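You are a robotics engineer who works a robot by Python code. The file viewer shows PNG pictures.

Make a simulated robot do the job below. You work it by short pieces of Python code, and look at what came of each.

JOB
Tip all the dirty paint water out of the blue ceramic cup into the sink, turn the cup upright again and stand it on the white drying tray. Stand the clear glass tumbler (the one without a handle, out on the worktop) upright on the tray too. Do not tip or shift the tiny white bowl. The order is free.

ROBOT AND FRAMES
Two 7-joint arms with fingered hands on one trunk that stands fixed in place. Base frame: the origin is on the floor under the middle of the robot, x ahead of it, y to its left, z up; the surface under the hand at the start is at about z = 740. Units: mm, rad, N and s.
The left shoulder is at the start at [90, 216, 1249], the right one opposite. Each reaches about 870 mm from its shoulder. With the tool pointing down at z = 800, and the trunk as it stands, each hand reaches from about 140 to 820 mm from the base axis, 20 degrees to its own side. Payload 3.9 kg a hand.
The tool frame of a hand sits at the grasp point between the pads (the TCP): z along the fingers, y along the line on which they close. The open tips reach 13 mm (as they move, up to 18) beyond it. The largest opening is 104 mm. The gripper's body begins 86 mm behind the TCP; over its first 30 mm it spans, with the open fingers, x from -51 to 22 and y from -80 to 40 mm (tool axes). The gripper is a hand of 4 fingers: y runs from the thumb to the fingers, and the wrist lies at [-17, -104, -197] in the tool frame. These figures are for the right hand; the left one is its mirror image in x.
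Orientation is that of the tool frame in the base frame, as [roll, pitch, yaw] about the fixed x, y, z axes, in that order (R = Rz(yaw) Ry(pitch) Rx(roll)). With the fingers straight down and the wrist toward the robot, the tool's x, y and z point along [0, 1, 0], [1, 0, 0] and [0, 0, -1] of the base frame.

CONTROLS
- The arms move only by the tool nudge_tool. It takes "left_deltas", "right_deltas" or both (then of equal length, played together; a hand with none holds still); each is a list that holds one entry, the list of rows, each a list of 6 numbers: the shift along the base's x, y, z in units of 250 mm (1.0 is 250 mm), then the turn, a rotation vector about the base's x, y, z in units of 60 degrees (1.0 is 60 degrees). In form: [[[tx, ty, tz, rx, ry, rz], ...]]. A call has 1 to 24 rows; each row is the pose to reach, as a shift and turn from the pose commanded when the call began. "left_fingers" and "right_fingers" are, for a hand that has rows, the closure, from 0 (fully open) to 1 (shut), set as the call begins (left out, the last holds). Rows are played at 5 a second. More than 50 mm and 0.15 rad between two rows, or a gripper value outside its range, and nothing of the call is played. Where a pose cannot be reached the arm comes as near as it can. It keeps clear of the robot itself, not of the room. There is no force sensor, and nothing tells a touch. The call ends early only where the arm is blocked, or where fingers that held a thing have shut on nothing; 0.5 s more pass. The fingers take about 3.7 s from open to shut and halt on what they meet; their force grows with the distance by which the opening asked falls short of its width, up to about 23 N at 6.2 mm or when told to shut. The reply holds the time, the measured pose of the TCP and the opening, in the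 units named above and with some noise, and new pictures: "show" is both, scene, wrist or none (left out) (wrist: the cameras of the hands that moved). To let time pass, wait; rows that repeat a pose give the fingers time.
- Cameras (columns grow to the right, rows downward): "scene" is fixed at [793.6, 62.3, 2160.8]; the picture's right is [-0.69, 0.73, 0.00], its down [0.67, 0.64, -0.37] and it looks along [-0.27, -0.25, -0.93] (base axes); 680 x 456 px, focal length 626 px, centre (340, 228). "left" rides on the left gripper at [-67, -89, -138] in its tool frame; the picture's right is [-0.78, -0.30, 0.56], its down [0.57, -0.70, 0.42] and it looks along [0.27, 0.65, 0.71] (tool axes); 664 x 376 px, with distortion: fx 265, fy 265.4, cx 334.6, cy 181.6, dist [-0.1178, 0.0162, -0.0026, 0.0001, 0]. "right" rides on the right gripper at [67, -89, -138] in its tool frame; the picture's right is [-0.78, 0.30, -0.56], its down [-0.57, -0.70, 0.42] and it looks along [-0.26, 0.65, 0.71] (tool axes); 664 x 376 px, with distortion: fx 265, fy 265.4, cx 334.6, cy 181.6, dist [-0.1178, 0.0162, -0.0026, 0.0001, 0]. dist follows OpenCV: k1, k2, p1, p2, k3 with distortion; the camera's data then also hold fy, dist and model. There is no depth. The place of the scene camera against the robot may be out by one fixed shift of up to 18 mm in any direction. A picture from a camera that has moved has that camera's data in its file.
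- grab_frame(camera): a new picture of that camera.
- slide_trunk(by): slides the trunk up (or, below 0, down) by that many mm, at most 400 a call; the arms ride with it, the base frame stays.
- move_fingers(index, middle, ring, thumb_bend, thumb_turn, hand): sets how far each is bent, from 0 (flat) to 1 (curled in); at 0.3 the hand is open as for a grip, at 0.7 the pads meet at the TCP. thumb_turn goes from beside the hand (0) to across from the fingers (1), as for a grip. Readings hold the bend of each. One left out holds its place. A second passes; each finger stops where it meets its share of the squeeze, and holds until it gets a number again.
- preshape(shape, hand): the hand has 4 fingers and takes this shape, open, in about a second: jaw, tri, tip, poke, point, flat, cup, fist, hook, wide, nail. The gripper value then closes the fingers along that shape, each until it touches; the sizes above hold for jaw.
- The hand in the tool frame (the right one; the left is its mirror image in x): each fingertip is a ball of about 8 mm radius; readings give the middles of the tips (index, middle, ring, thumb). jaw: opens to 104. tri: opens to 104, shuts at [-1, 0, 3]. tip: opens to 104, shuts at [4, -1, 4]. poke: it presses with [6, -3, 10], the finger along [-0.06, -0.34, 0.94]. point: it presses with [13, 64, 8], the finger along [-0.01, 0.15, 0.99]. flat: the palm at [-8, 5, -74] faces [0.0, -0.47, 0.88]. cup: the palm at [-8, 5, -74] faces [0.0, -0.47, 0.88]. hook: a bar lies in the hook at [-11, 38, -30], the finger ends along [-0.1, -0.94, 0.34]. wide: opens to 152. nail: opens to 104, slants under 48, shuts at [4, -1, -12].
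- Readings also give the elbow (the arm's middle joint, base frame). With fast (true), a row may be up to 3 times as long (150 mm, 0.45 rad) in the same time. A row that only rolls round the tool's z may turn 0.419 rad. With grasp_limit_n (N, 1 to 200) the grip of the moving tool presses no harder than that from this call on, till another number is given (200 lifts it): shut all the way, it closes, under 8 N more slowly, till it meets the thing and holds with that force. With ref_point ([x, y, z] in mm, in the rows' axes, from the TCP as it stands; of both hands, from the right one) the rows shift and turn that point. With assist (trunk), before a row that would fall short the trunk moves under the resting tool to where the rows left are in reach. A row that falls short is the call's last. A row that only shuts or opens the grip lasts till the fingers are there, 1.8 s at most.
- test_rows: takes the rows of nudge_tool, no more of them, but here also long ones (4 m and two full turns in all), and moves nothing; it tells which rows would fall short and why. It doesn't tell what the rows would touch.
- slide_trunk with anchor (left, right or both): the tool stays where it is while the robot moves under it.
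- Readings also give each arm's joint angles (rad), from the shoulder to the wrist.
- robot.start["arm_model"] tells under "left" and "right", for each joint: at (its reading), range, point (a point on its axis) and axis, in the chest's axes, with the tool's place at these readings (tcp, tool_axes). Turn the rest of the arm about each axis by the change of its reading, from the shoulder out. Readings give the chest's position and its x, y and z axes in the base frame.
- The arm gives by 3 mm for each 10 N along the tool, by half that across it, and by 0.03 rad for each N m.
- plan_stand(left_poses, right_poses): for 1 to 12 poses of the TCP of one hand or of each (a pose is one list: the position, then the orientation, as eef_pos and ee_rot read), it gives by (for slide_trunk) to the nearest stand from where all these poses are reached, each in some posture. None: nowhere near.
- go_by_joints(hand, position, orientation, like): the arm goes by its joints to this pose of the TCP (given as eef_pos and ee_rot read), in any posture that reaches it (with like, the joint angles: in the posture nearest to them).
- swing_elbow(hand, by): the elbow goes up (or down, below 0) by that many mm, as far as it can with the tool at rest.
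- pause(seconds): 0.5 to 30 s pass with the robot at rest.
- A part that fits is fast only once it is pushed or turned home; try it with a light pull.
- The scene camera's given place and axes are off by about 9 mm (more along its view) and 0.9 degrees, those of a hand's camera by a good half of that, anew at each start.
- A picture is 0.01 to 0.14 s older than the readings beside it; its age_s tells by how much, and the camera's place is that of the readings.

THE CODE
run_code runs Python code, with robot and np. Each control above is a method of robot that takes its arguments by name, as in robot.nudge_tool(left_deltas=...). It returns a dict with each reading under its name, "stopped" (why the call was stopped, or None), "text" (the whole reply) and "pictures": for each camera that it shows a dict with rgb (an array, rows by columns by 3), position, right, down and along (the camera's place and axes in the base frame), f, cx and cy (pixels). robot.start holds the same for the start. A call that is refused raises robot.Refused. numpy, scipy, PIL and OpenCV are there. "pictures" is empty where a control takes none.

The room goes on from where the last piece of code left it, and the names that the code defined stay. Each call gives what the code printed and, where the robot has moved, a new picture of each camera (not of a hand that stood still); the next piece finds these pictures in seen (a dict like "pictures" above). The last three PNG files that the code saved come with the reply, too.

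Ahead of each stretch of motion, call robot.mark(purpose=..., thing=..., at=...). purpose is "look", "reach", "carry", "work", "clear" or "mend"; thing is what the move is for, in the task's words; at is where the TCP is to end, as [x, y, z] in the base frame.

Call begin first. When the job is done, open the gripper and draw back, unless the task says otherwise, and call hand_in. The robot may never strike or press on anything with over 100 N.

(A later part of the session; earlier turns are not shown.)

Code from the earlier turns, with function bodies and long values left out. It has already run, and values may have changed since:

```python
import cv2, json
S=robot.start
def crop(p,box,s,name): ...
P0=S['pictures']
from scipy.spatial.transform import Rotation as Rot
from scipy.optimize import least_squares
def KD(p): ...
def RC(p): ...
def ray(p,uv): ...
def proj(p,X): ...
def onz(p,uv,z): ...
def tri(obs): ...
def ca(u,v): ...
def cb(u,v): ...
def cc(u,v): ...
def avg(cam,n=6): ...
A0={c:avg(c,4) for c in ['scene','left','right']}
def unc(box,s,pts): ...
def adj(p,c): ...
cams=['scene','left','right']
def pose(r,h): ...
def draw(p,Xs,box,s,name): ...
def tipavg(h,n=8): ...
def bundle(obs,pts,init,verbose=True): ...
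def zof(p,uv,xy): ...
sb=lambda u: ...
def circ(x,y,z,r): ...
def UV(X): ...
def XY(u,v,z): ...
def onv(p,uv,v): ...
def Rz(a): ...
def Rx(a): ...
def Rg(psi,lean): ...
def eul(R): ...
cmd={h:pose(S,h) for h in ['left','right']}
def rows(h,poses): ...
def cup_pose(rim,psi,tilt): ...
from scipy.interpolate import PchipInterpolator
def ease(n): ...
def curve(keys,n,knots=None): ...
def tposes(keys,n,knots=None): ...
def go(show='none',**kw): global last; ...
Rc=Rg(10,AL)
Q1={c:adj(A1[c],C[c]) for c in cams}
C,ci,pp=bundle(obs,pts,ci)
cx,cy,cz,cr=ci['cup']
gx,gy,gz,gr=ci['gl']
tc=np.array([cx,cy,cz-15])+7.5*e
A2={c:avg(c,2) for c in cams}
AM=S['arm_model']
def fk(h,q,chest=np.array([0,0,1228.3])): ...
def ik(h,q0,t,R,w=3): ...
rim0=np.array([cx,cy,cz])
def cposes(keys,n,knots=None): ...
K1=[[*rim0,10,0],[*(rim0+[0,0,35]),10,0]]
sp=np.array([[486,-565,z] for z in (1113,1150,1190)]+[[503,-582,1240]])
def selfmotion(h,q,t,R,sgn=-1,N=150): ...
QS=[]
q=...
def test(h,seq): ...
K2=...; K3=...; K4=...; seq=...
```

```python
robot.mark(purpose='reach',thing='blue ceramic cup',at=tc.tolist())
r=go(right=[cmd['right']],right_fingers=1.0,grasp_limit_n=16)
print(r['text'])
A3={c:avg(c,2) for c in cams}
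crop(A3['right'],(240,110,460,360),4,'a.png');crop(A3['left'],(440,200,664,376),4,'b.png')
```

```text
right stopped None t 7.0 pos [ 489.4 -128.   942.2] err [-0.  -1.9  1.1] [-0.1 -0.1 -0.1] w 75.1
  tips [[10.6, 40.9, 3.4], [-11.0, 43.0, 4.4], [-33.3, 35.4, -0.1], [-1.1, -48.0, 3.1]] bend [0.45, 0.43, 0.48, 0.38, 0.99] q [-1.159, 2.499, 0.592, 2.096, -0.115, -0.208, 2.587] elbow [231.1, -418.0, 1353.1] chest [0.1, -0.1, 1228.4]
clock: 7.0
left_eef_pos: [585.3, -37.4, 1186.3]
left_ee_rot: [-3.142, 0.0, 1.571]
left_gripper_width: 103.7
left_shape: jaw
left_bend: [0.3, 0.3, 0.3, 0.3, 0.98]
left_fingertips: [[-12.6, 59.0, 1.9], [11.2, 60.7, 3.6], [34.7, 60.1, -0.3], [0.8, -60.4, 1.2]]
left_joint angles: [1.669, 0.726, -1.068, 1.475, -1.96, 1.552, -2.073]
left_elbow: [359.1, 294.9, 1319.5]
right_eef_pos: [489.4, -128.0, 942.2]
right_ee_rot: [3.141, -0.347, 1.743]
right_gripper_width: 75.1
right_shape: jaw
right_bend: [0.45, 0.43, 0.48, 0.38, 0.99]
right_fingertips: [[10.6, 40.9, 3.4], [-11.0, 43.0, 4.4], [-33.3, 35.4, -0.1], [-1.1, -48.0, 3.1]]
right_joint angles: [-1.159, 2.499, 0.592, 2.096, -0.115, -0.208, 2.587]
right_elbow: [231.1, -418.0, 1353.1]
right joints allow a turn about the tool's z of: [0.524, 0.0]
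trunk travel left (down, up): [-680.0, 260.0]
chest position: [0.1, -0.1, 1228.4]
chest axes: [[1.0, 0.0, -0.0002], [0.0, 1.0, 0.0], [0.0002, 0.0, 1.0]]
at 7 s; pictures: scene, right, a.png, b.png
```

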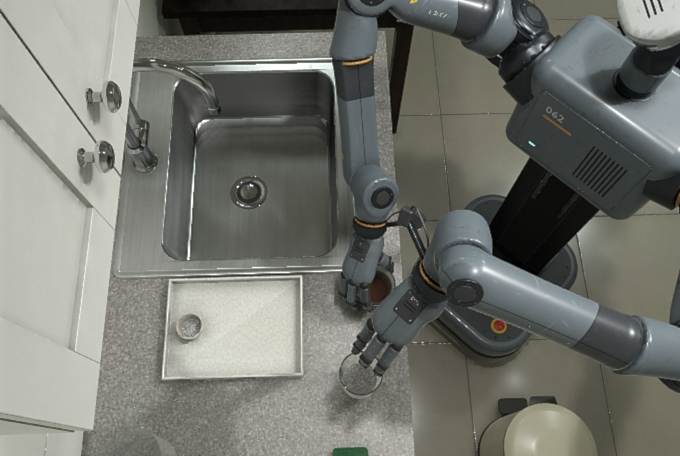

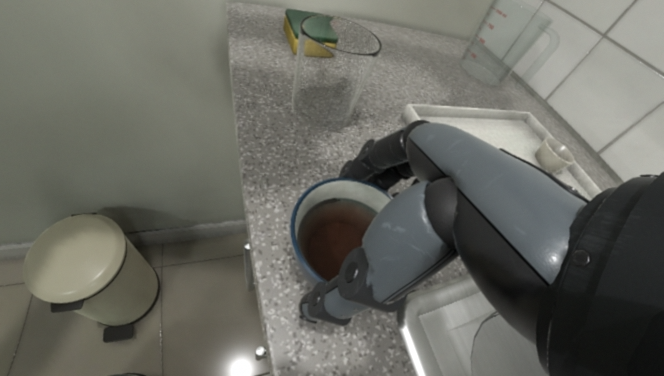

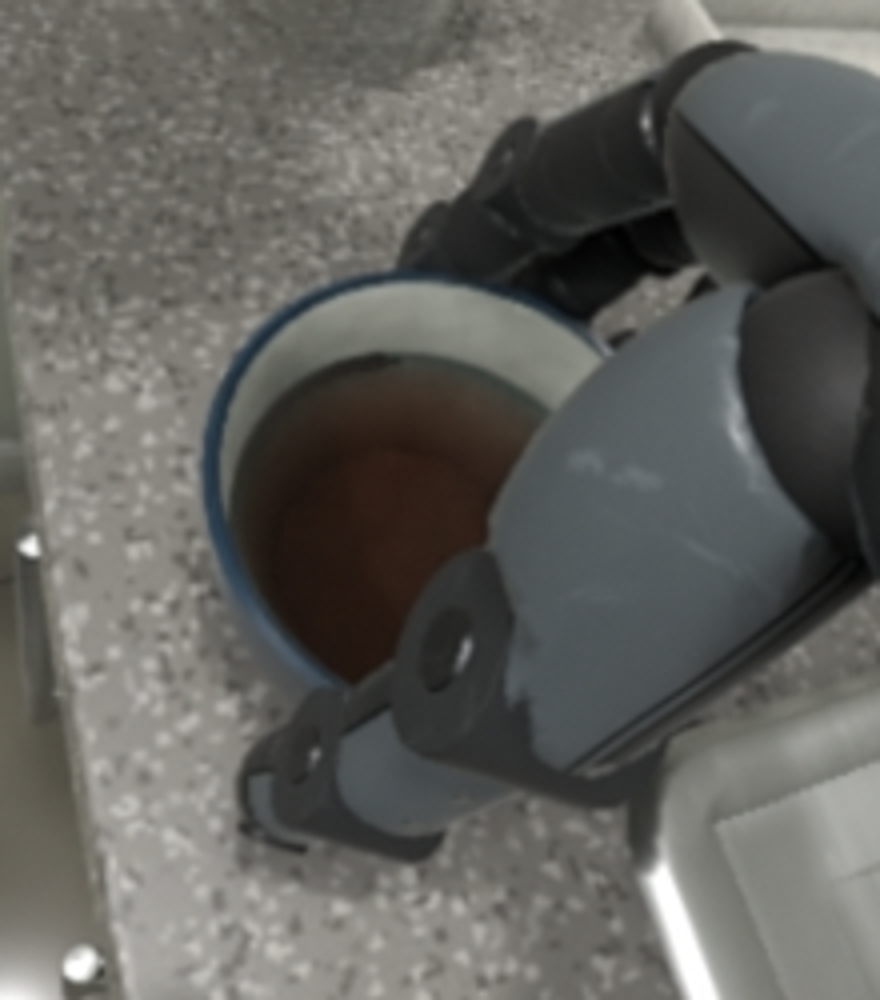

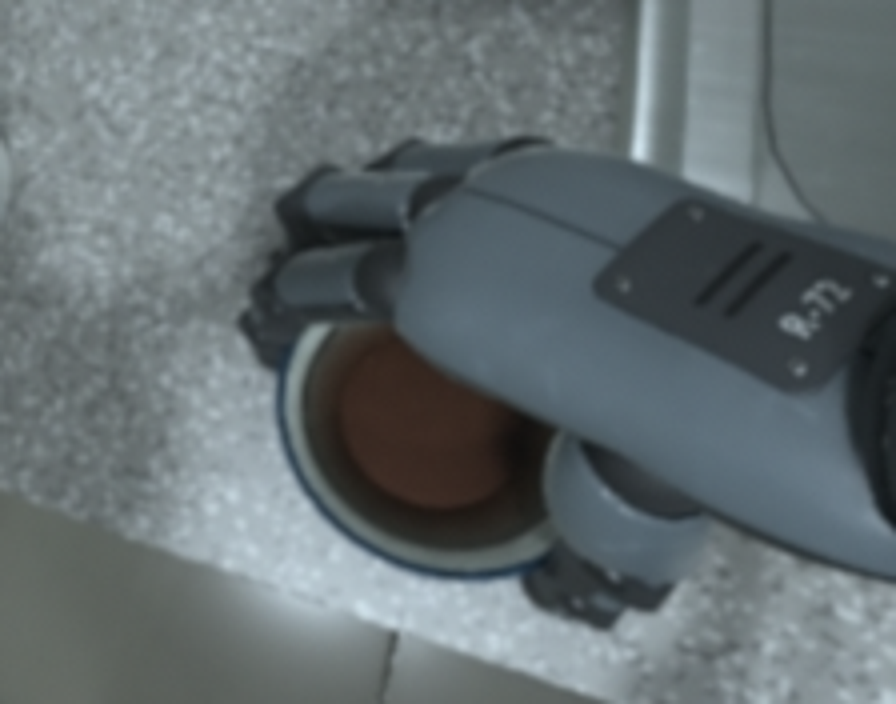

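```python
u0,v0=600,-10
K2=[K1[-1],[*XY(515,165,1005),5,0],[*XY(u0,v0,1000),0,5]]
robot.mark(purpose='carry',thing='blue ceramic cup',at=cup_pose(K2[-1][:3],0,5)[0].tolist())
r=go(right=cposes(K1,5))
A4={c:avg(c,2) for c in cams}
crop(A4['right'],(240,110,460,360),4,'a.png')
```

```text
right stopped None t 8.3 pos [ 488.8 -126.4  977.6] err [-0.6 -0.3  1.5] [ 0.1 -0.1 -0.1] w 75.1
  tips [[9.7, 39.5, 3.8], [-11.1, 42.0, 4.1], [-33.3, 35.4, -0.1], [0.7, -48.9, 3.1]] bend [0.45, 0.44, 0.48, 0.38, 0.98] q [-0.939, 2.494, 0.459, 2.166, -0.014, -0.162, 2.562] elbow [215.7, -413.4, 1382.6] chest [0.3, -0.2, 1228.4]
at 9 s; pictures: scene, right, a.png
```

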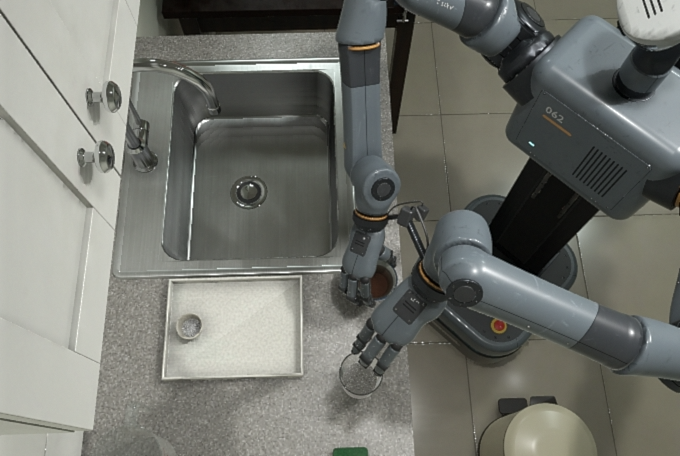

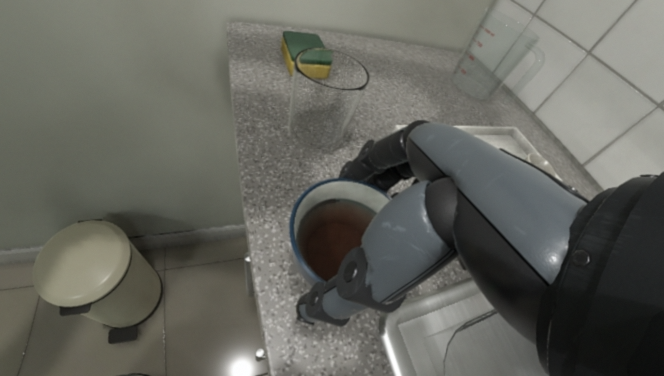

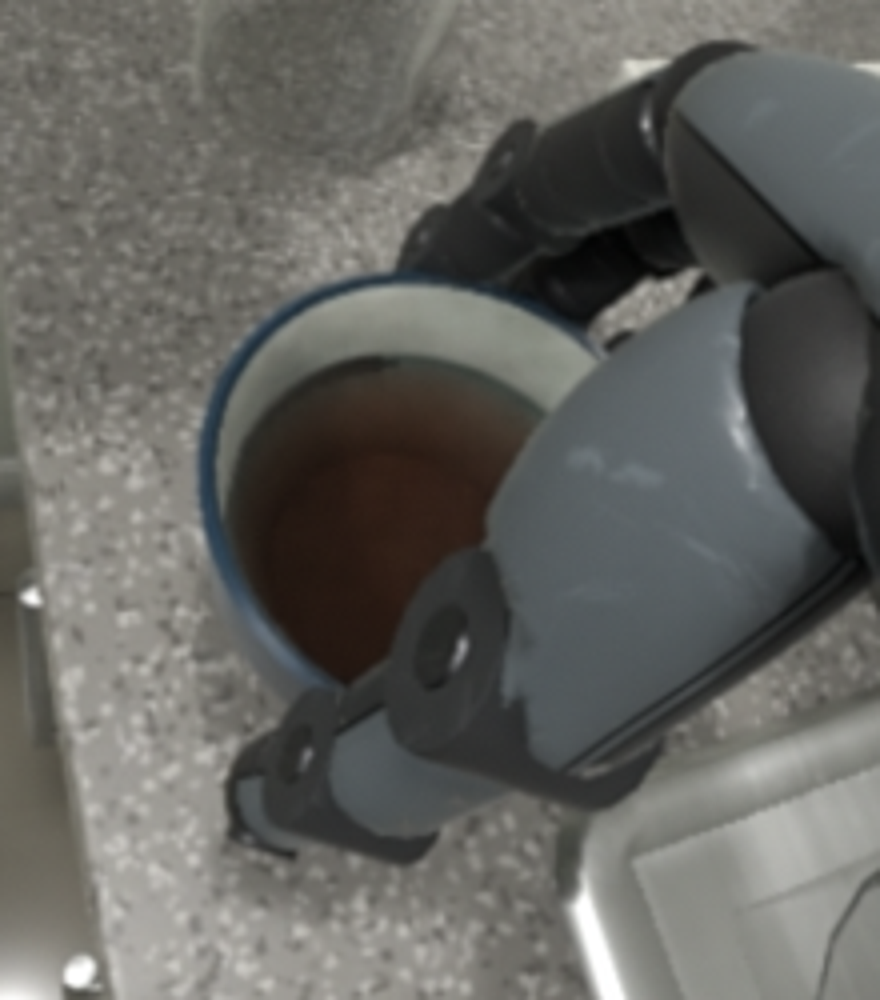

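```python
print(proj(adj(P0['right'],C['right']),np.r_[sp,[[620,-699,910],[620,-699,1050],[620,-699,1150]]]))
K2=[K1[-1],[*XY(515,165,1005),5,0],[*XY(605,5,1000),0,5]]
K3=[K2[-1],[*XY(628,-15,995),3,28],[*XY(640,-25,996),15,75],[*XY(650,-30,1008),27,112]]
K4=[K3[-1],[*XY(605,-25,1025),25,50],[*XY(595,10,1035),20,10],[*XY(660,200,1025),20,0],[*XY(690,275,965),20,0]]
res=test('right',cposes(K2,6)+cposes(K3,8,[0,.2,.75,1])+cposes(K4,10));print(res)
res2=test('right',cposes(K2,16));print(res2)
assert res.startswith('every') and res2.startswith('every')
robot.mark(purpose='carry',thing='blue ceramic cup',at=cup_pose(K2[-1][:3],0,5)[0].tolist())
r=go(right=cposes(K2,16))
```

```text
[[412.3 237.8]
 [439.  227.5]
 [473.4 213.8]
 [532.4 188.5]
 [390.9 243.8]
 [445.4 222.5]
 [498.2 200.7]]
every row is in reach
every row is in reach
right stopped None t 12.4 pos [ 431.  -419.2  985.6] err [-0.3 -1.1  1.2] [-0.   0.1 -0.1] w 76.7
  tips [[9.7, 39.5, 3.8], [-11.1, 42.0, 4.1], [-33.3, 35.4, -0.1], [0.6, -49.7, 2.8]] bend [0.45, 0.44, 0.48, 0.37, 0.98] q [0.492, 2.241, -1.283, 2.14, 0.052, 0.229, 1.99] elbow [48.2, -467.4, 1381.1] chest [0.2, -0.4, 1228.4]
at 12 s; pictures: scene, right
```

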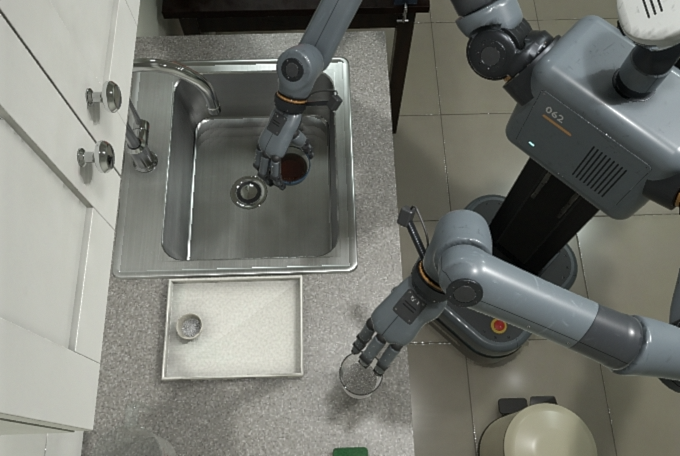

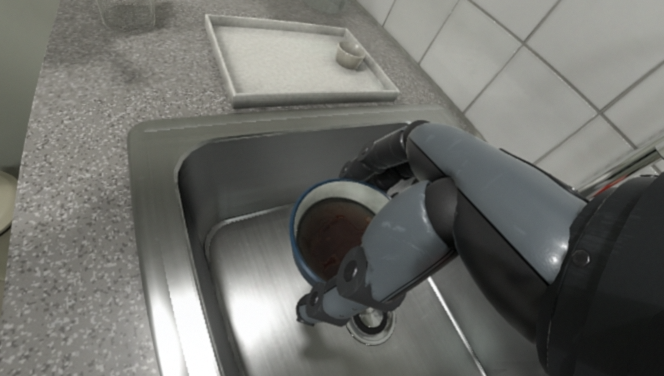

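```python
crop(seen['right'],(240,110,460,360),4,'a.png')
K3a=[K2[-1],K3[1],[*XY(643,-27,1000),18,85]]
P=cposes(K3a,20,[0,.25,1])
res=test('right',P);print(res);assert res.startswith('every')
robot.mark(purpose='work',thing='dirty paint water in the blue ceramic cup',at=P[-1][0].tolist())
r=go(right=P)
A5={c:avg(c,1) for c in cams}
crop(A5['right'],(240,110,460,360),4,'b.png');crop(A5['scene'],(140,40,420,280),4,'c.png')
```

```text
every row is in reach
right stopped None t 17.0 pos [ 439.9 -488.4  991.4] err [-0.1 -1.   0.2] [ 0.2 -0.  -0.1] w 76.6
  tips [[9.7, 39.5, 3.8], [-11.4, 41.6, 4.9], [-33.3, 35.4, -0.1], [-0.1, -50.7, 3.1]] bend [0.45, 0.44, 0.48, 0.37, 0.98] q [-0.433, 2.204, -0.51, 2.33, -0.293, -1.122, 1.363] elbow [117.3, -469.0, 1371.0] chest [0.3, -0.3, 1228.4]
at 18 s; pictures: scene, right, a.png, b.png, c.png
```

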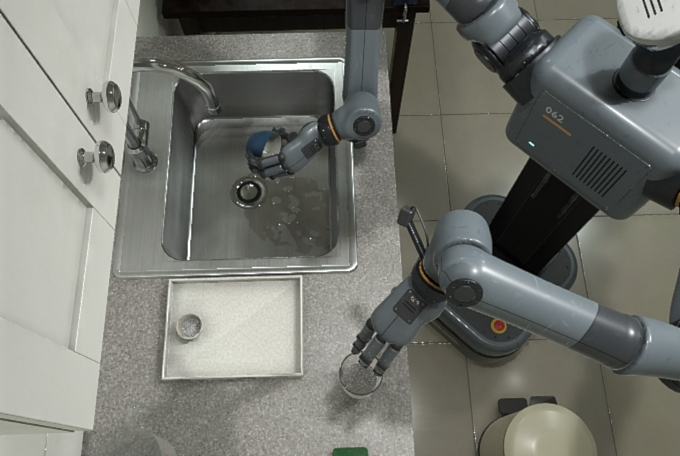

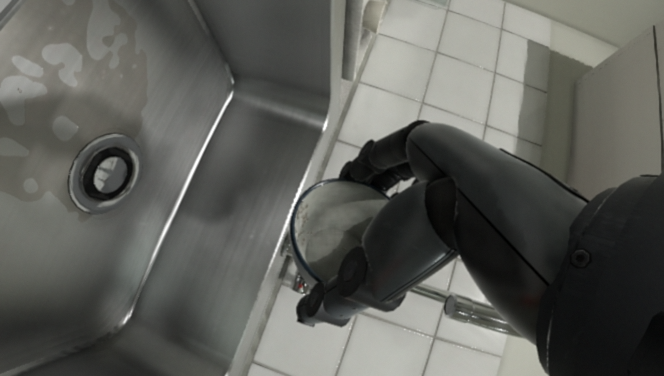

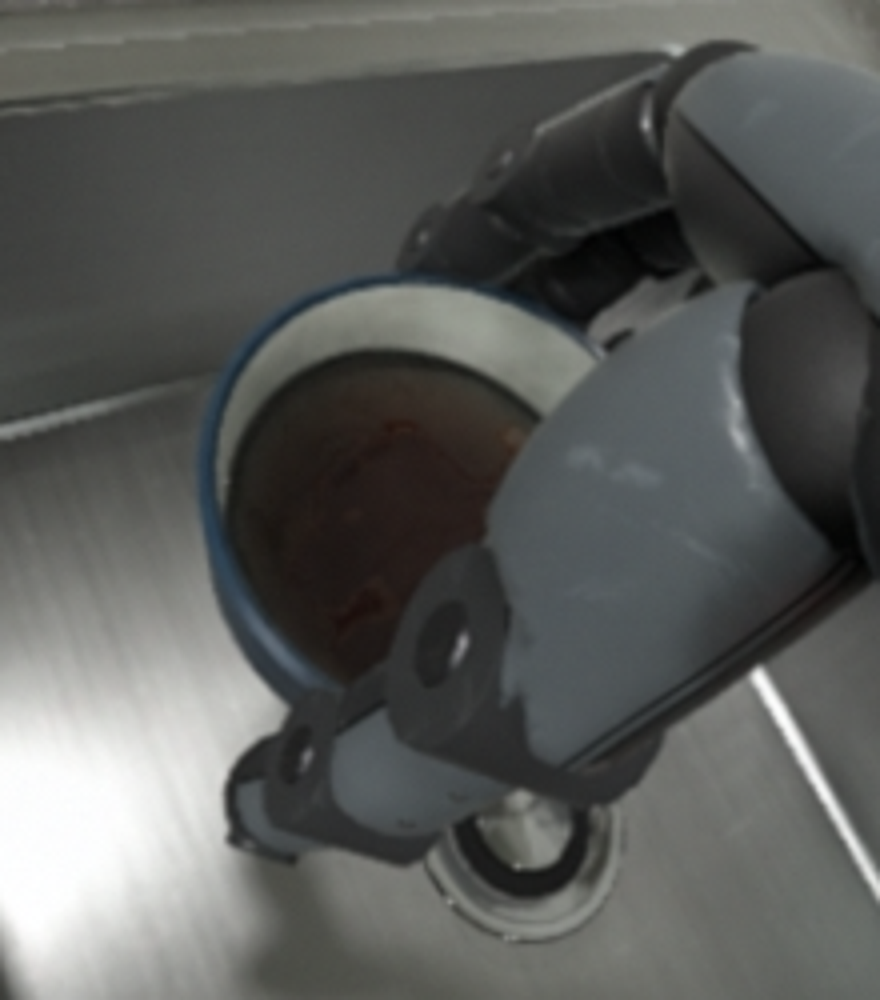

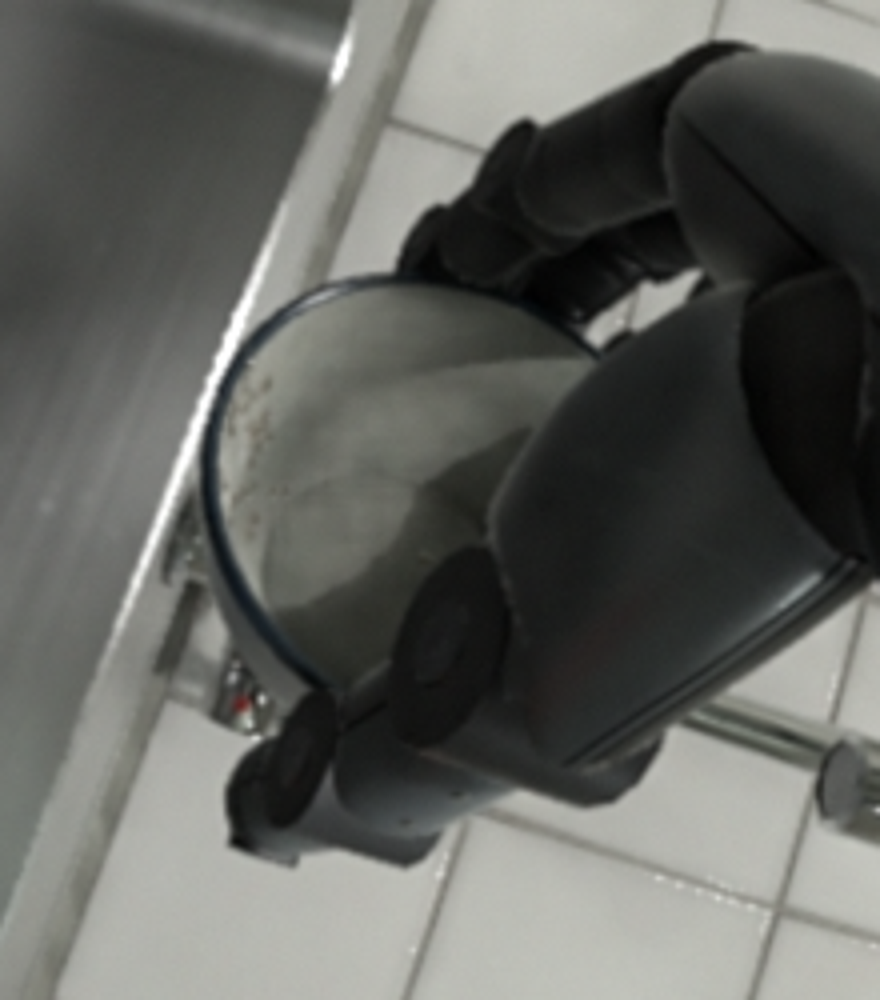

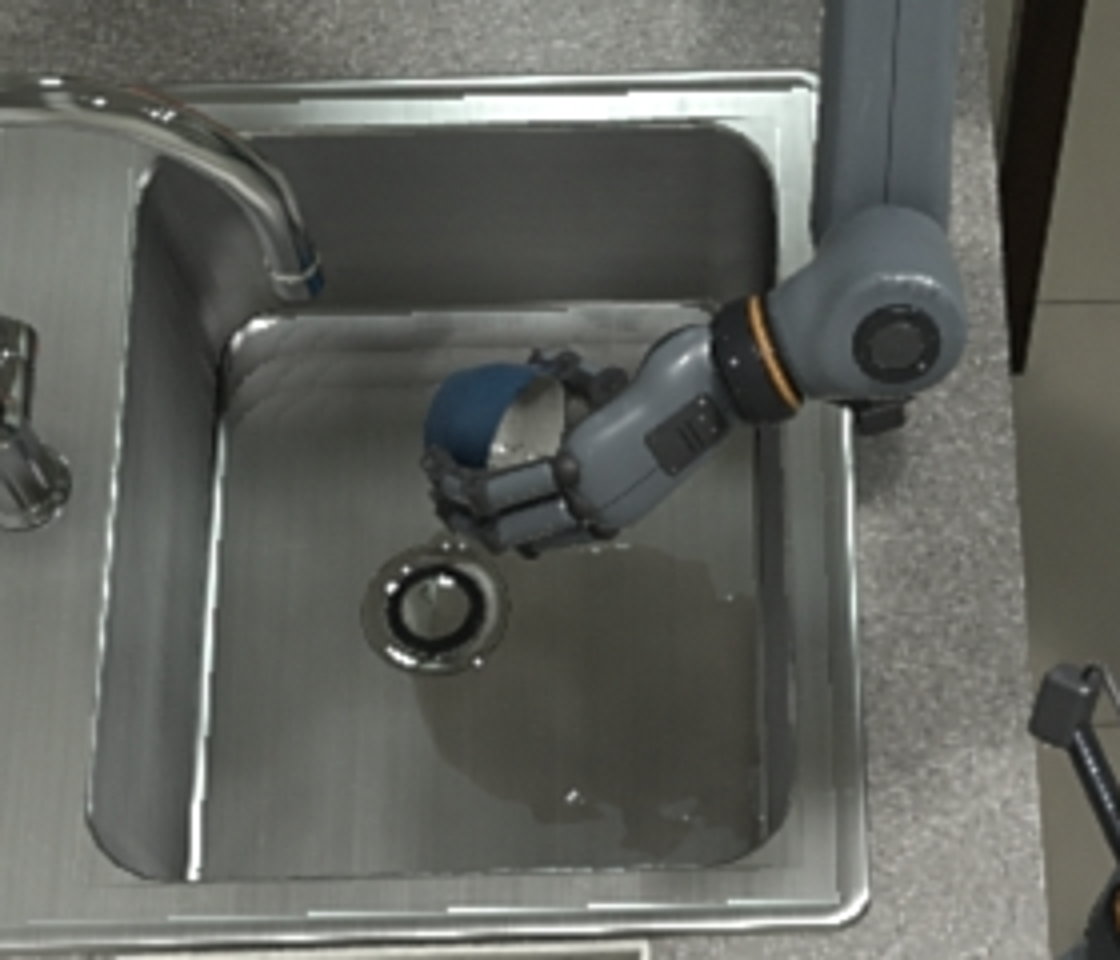

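```python
K3b=[K3a[-1],[*XY(652,-30,1014),27,110]]
P=cposes(K3b,6);P+= [P[-1]]*3
t,R=P[-1];print('cam',UV(t+R@[67,-89,-138]),'wrist',UV(t+R@[-17,-104,-197]))
res=test('right',P);print(res);assert res.startswith('every')
robot.mark(purpose='work',thing='dirty paint water in the blue ceramic cup',at=P[-1][0].tolist())
r=go(right=P)
A6={c:avg(c,2) for c in cams}
crop(A6['right'],(240,110,460,360),4,'b.png')
cands={
'a':[K3b[-1],[*XY(630,0,1020),22,50],[*XY(640,110,1022),15,8],[*XY(675,220,1010),18,0],[*XY(690,275,975),20,0]],
'b':[K3b[-1],[*XY(620,-10,1025),25,50],[*XY(610,50,1035),20,12],[*XY(670,200,1020),20,0],[*XY(690,275,975),20,0]],
'c':[K3b[-1],[*XY(605,-25,1025),25,50],[*XY(595,10,1035),20,8],[*XY(660,200,1020),20,0],[*XY(690,275,975),20,0]],
'd':[K3b[-1],[*XY(615,-25,1015),25,50],[*XY(600,0,1015),20,0],[*XY(660,200,1010),20,0],[*XY(690,275,975),20,0]]}
for k,K in cands.items():
    P=cposes(K,24,[0,.25,.5,.82,1])
    w=np.array([np.linspace(t+R@[-17,-104,-197],t+R@[-15,30,-80],6) for t,R in P]).reshape(-1,3)
    print(k,np.linalg.norm(w[:,None]-sp,axis=2).min(),test('right',P))
```

```text
cam [509.1 -77.1 945.1] wrist [ 448.3  -73.2 1029.1]
every row is in reach
right stopped None t 19.7 pos [ 446.7 -498.4 1012.7] err [-0.7 -1.3  0.6] [-0.1  0.2  0. ] w 76.5
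  tips [[9.7, 39.5, 3.8], [-11.4, 41.6, 4.9], [-33.3, 35.4, -0.1], [-0.1, -50.7, 3.1]] bend [0.45, 0.44, 0.48, 0.37, 0.98] q [-0.571, 1.758, -0.387, 2.143, -0.829, -1.257, 0.951] elbow [59.1, -511.7, 1264.4] chest [0.1, -0.6, 1228.4]
a 118.8776278745577 every row is in reach
b 106.84874159027525 every row is in reach
c 106.40364941886155 every row is in reach
d 99.87837034786162 every row is in reach
at 20 s; pictures: scene, right, b.png
```

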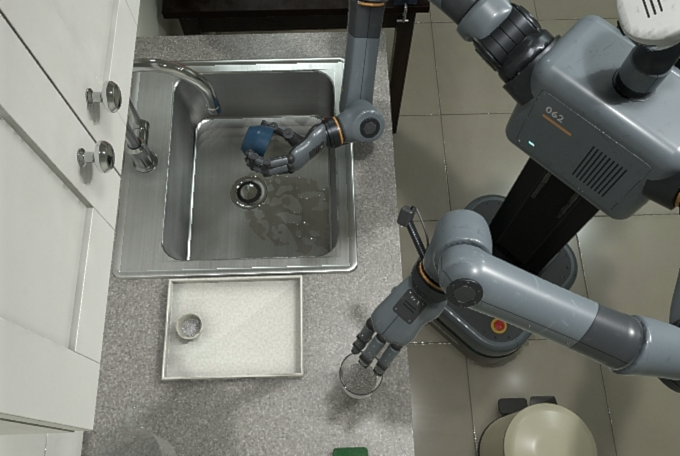

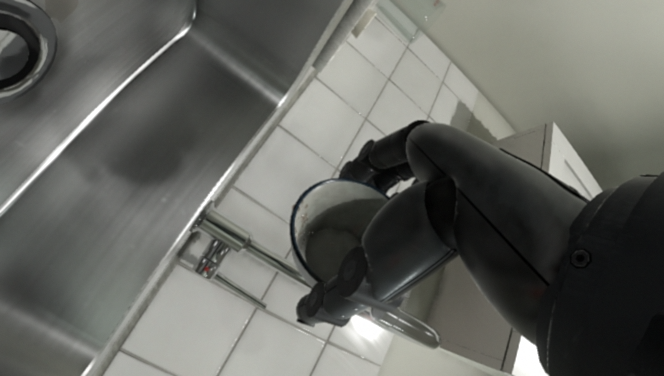

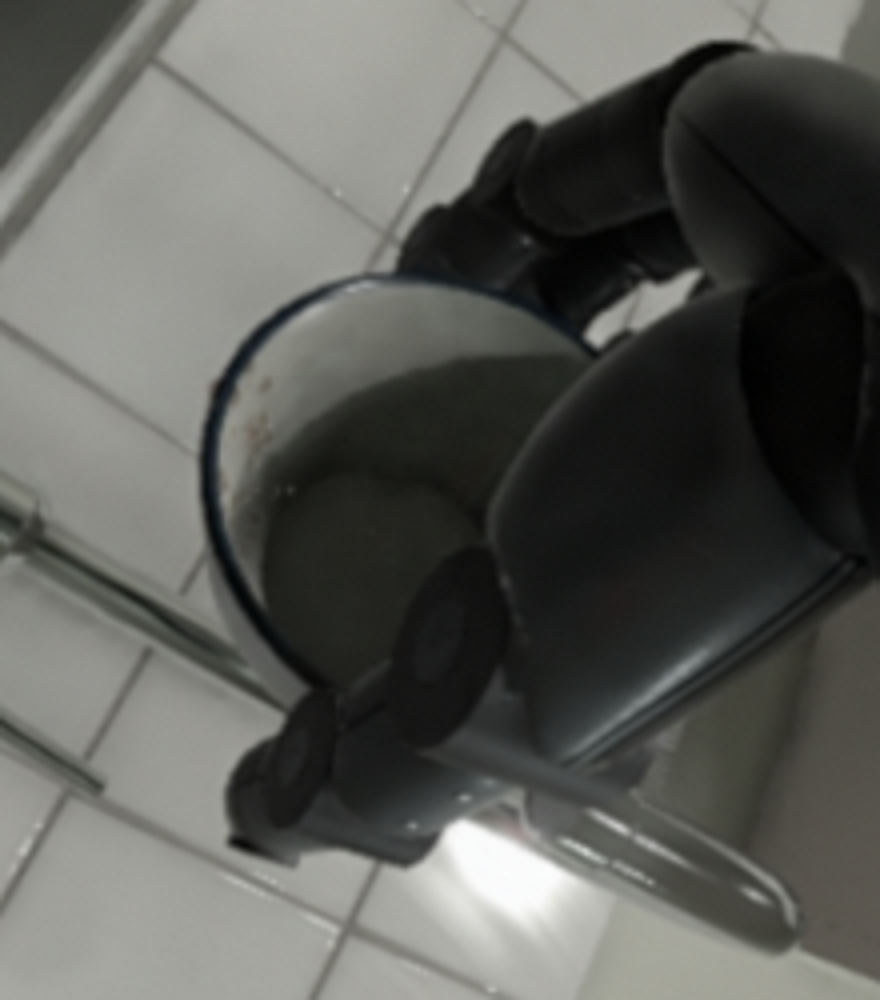

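```python
K4=[K3b[-1],[*XY(628,10,1018),20,52],[*XY(635,120,1018),14,8],[*XY(675,228,1008),17,0],[*XY(690,276,980),20,0]]
P=cposes(K4,24,[0,.32,.6,.85,1])
w=np.array([t+R@[-17,-104,-197] for t,R in P]);print('wrist-tap',np.linalg.norm(w[:,None]-sp,axis=2).min())
def steps(h,P):
    P=[cmd[h]]+P
    return max(np.linalg.norm(a[0]-b[0]) for a,b in zip(P,P[1:])),max(Rot.from_matrix(a[1]@b[1].T).magnitude() for a,b in zip(P,P[1:]))
print(steps('right',P))
res=test('right',P);print(res);assert res.startswith('every')
# even out the pace so that no row is too long
def paced(keys,n,knots=None,cup=True):
    keys=np.array(keys,float)
    if knots is None: knots=np.r_[0,np.cumsum(np.linalg.norm(np.diff(keys,axis=0),axis=1))]
    F=PchipInterpolator(np.array(knots)/knots[-1],keys);s=np.linspace(0,1,400);d=np.diff(F(s),axis=0)
    L=np.r_[0,np.cumsum(np.hypot(np.linalg.norm(d[:,:3],axis=1)/50,np.linalg.norm(d[:,3:],axis=1)/8.5))]
    i=np.arange(n)+.5;v=np.minimum(1,np.minimum(i,n-i)/3.5);c=np.cumsum(v)/v.sum()
    ks=F(np.interp(c*L[-1],L,s))
    return [cup_pose(k[:3],k[3],k[4]) if cup else (k[:3],Rg(k[3],k[4])) for k in ks]
P=paced(K4,23,[0,.32,.6,.85,1]);print(steps('right',P))
res=test('right',P);print(res);assert res.startswith('every')
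robot.mark(purpose='carry',thing='blue ceramic cup',at=cup_pose(XY(690,276,960),20,0)[0].tolist())
r=go(right=P)
A7={c:avg(c,2) for c in cams}
crop(A7['right'],(240,110,460,360),4,'b.png');crop(A7['left'],(420,20,640,220),5,'c.png')
```

```text
wrist-tap 129.9592328664211
(np.float64(31.329576354885848), 0.21638586834400048)
every row is in reach
(np.float64(40.31905935589347), 0.12420746723633617)
every row is in reach
right stopped None t 25.9 pos [ 679.9 -285.4  964.5] err [-0.6  0.3 -0.5] [-0.   0.1 -0.1] w 74.8
  tips [[10.5, 38.8, 4.2], [-10.4, 40.9, 4.2], [-33.3, 35.4, -0.1], [-0.1, -50.7, 3.1]] bend [0.46, 0.44, 0.48, 0.38, 0.98] q [0.717, 0.962, -0.506, 1.382, 1.463, -1.07, 0.035] elbow [259.9, -424.7, 1128.5] chest [0.2, -0.2, 1227.8]
at 26 s; pictures: scene, right, b.png, c.png
```

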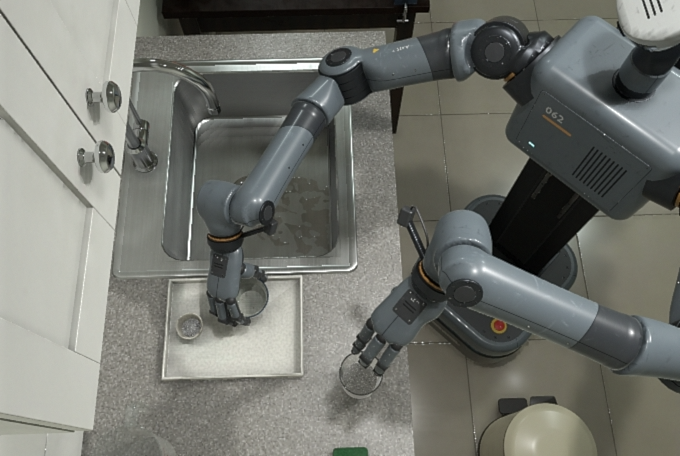

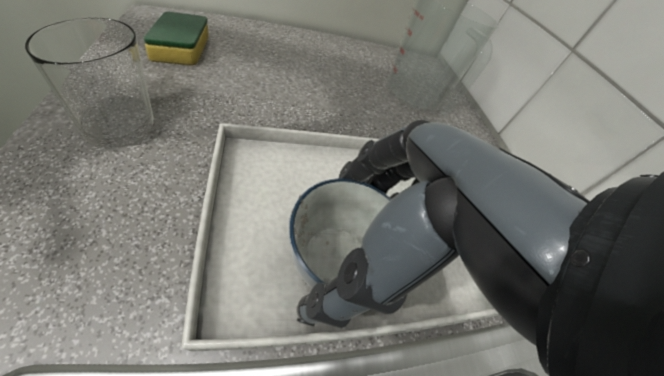

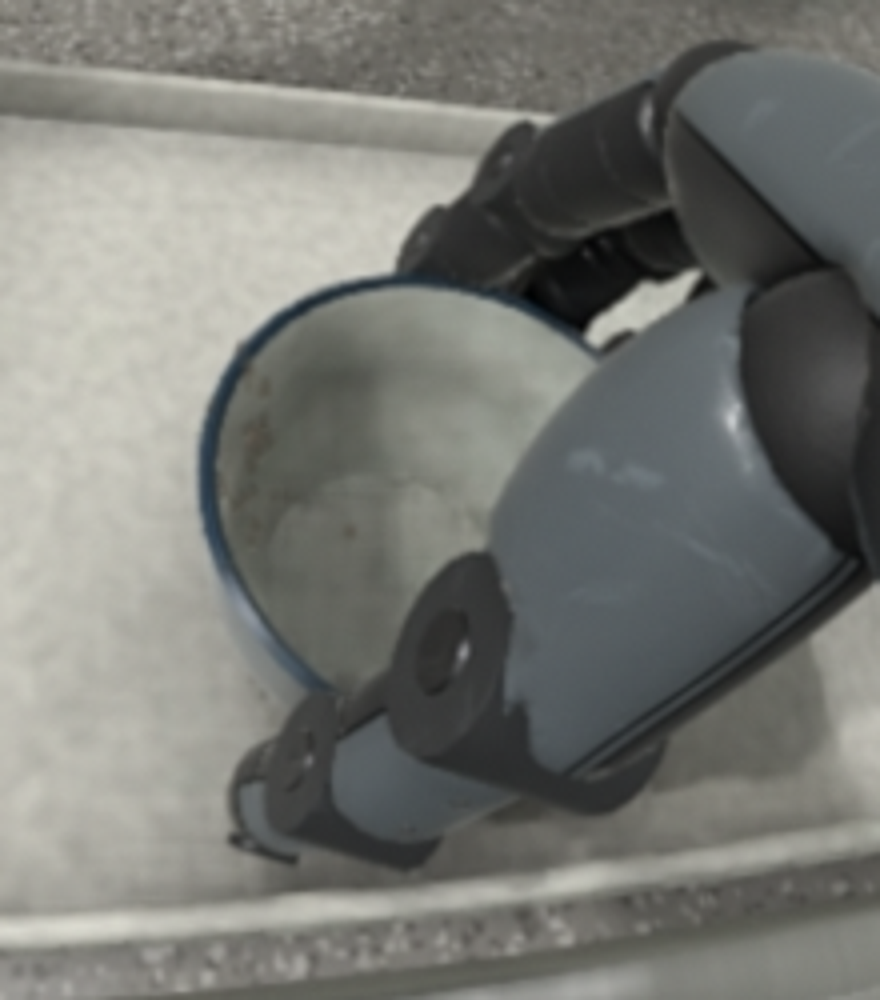

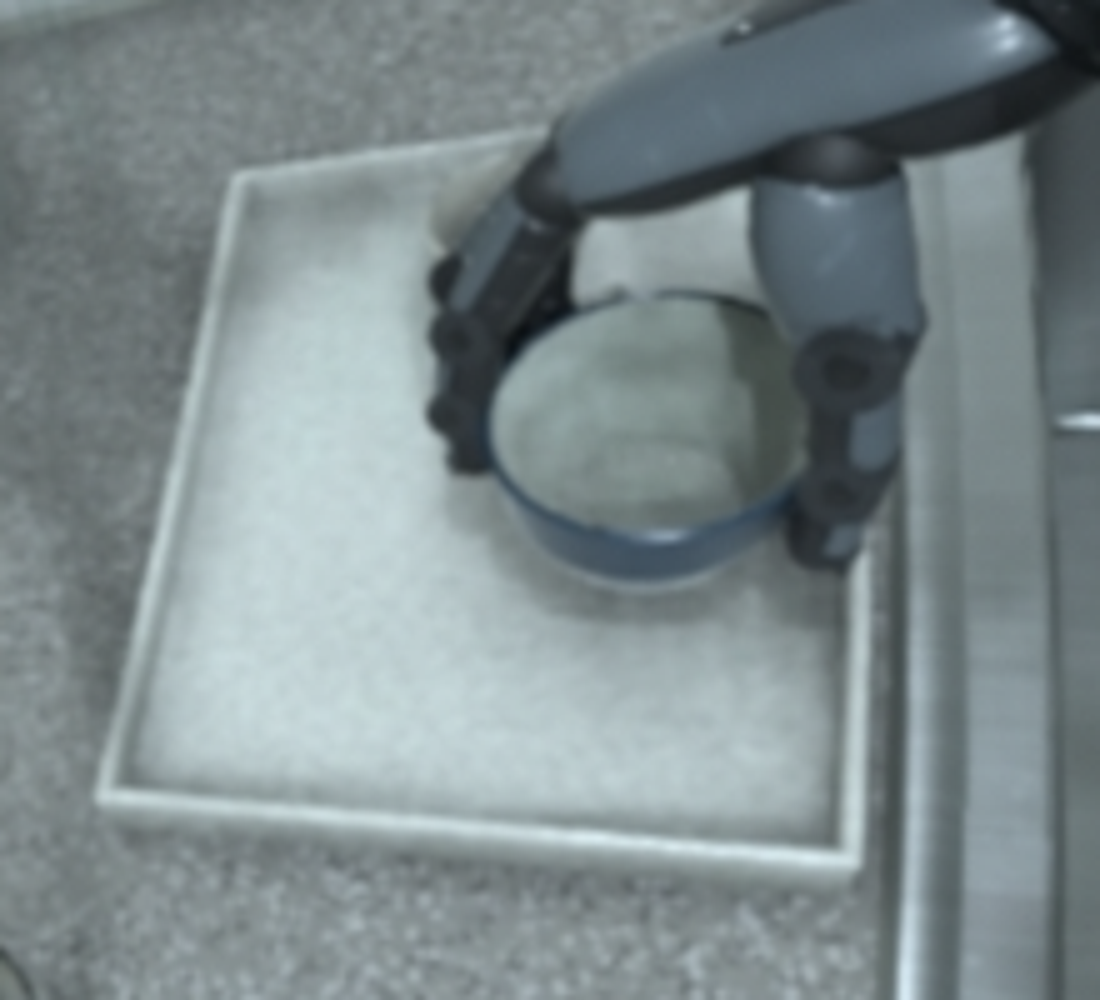

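```python
Q7={c:adj(A7[c],C[c]) for c in cams};Q2={c:adj(A2[c],C[c]) for c in cams}
def ortho(p,z,u0,u1,v0,v1,s=1.):
    U,V=np.meshgrid(np.arange(u0,u1,s),np.arange(v0,v1,s));X=np.c_[((U+V)/2**.5).ravel(),((V-U)/2**.5).ravel(),np.full(U.size,z)]
    m=proj(p,X).reshape(*U.shape,2).astype(np.float32);g=cv2.remap(p['rgb'].mean(2).astype(np.float32),m[...,0],m[...,1],cv2.INTER_CUBIC)
    return cv2.GaussianBlur(g,(0,0),1)-cv2.GaussianBlur(g,(0,0),5)
for n,(a,b) in {'2-7':(Q2['right'],Q7['right']),'1-7':(Q1['right'],Q7['right']),'L-7':(adj(A0['left'],C['left']),Q7['right'])}.items():
    out=[]
    for z in range(899,914,2):
        A=ortho(a,z,490,570,300,380);B=ortho(b,z,484,576,294,386);m=cv2.matchTemplate(B,A,cv2.TM_CCOEFF_NORMED);_,mx,_,l=cv2.minMaxLoc(m);out.append((z,round(mx,2),l[0]-6,l[1]-6))
    print(n,out)
Xs=[]
for k,d in [('near_out',[0,-2.8]),('near_sink',[2.8,0])]:
    Xs+=[pp[k]]+[[*(pp[k][:2]+d),z] for z in (905,910,915)]
draw(Q7['right'],Xs,(195,110,275,170),12,'a.png');draw(Q7['right'],Xs,(165,310,245,370),12,'b.png')
draw(Q7['right'],[circ(gx,gy,906,35)[::2],circ(gx,gy,gz,gr)[::2]],(15,5,175,155),6,'c.png')
```

```text
2-7 [(899, 0.09, 4, -3), (901, 0.09, 6, -3), (903, 0.08, 6, -3), (905, 0.05, -4, -6), (907, 0.05, -3, -6), (909, 0.05, 0, -6), (911, 0.05, 0, -5), (913, 0.05, 1, -5)]
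1-7 [(899, 0.09, -4, -3), (901, 0.1, 0, 1), (903, 0.1, 2, 0), (905, 0.11, 3, -1), (907, 0.15, -6, 1), (909, 0.15, -3, 1), (911, 0.15, -1, 1), (913, 0.13, 1, 1)]
L-7 [(899, 0.09, 2, 0), (901, 0.4, -6, 4), (903, 0.84, -6, 3), (905, 0.91, -5, 2), (907, 0.92, -4, 1), (909, 0.91, -2, 0), (911, 0.91, -1, -1), (913, 0.89, 1, -2)]
at 26 s; pictures: a.png, b.png, c.png
```

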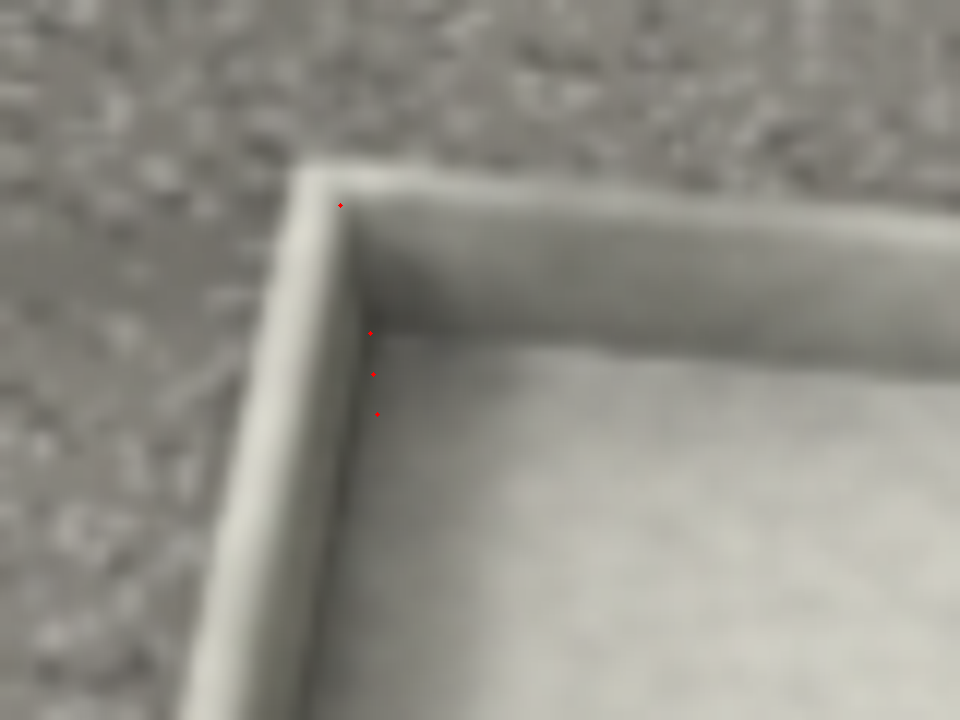

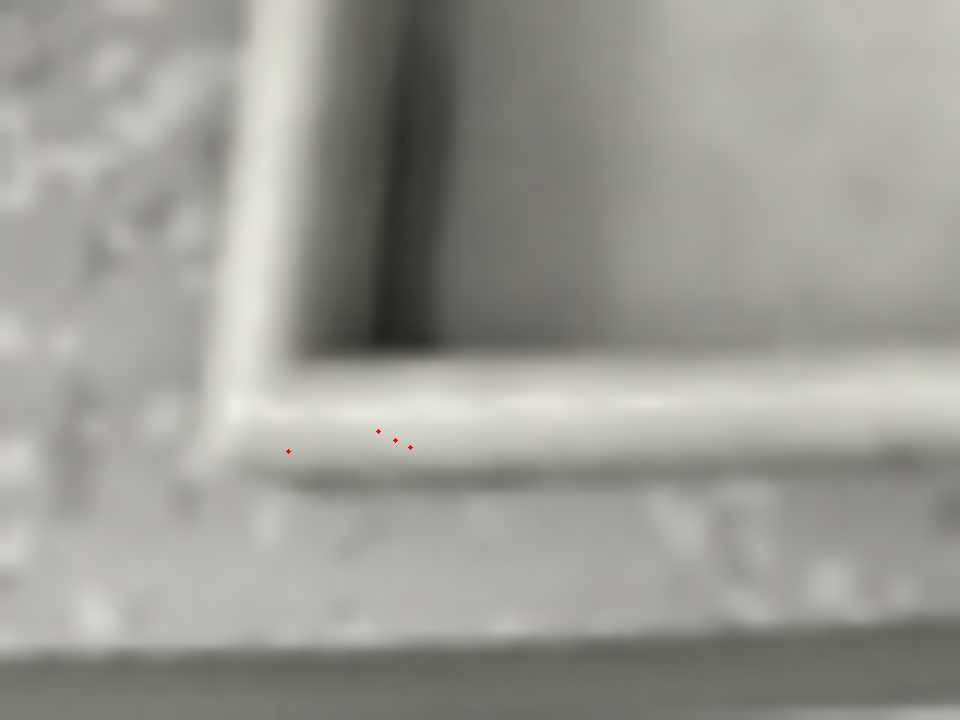

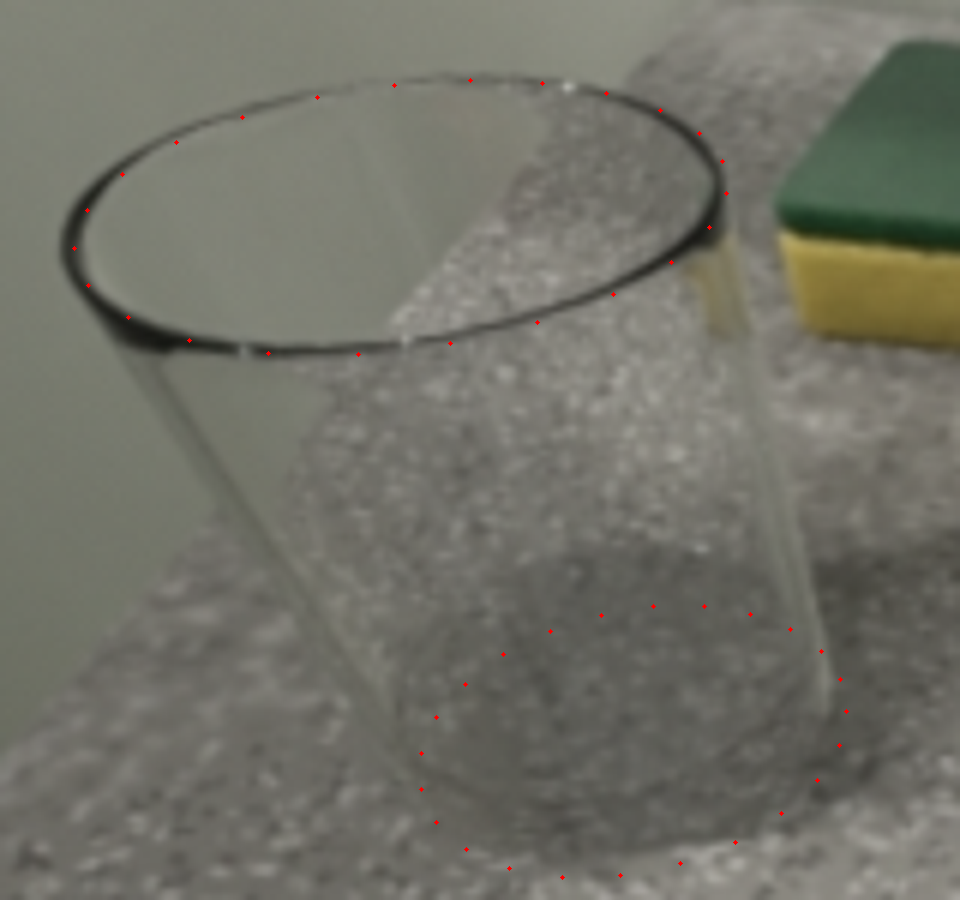

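```python
K5=[K4[-1],[*XY(690,277,959.5),20,0]]
P=cposes(K5,5)
robot.mark(purpose='carry',thing='blue ceramic cup',at=P[-1][0].tolist())
r=go(right=P)
A8={c:avg(c,2) for c in cams}
crop(A8['right'],(240,110,460,360),4,'b.png');crop(A8['left'],(420,20,640,220),5,'c.png')
```

```text
right stopped None t 27.4 pos [ 680.6 -286.2  945.7] err [-0.6 -1.2  1.2] [ 0.  -0.3 -0.1] w 74.8
  tips [[10.5, 38.8, 4.2], [-10.4, 40.9, 4.2], [-33.3, 35.4, -0.1], [1.0, -49.9, 3.0]] bend [0.46, 0.44, 0.48, 0.38, 0.98] q [0.705, 0.937, -0.515, 1.354, 1.452, -1.044, 0.007] elbow [257.9, -424.0, 1120.5] chest [-1.3, 1.3, 1226.6]
at 27 s; pictures: scene, right, b.png, c.png
```

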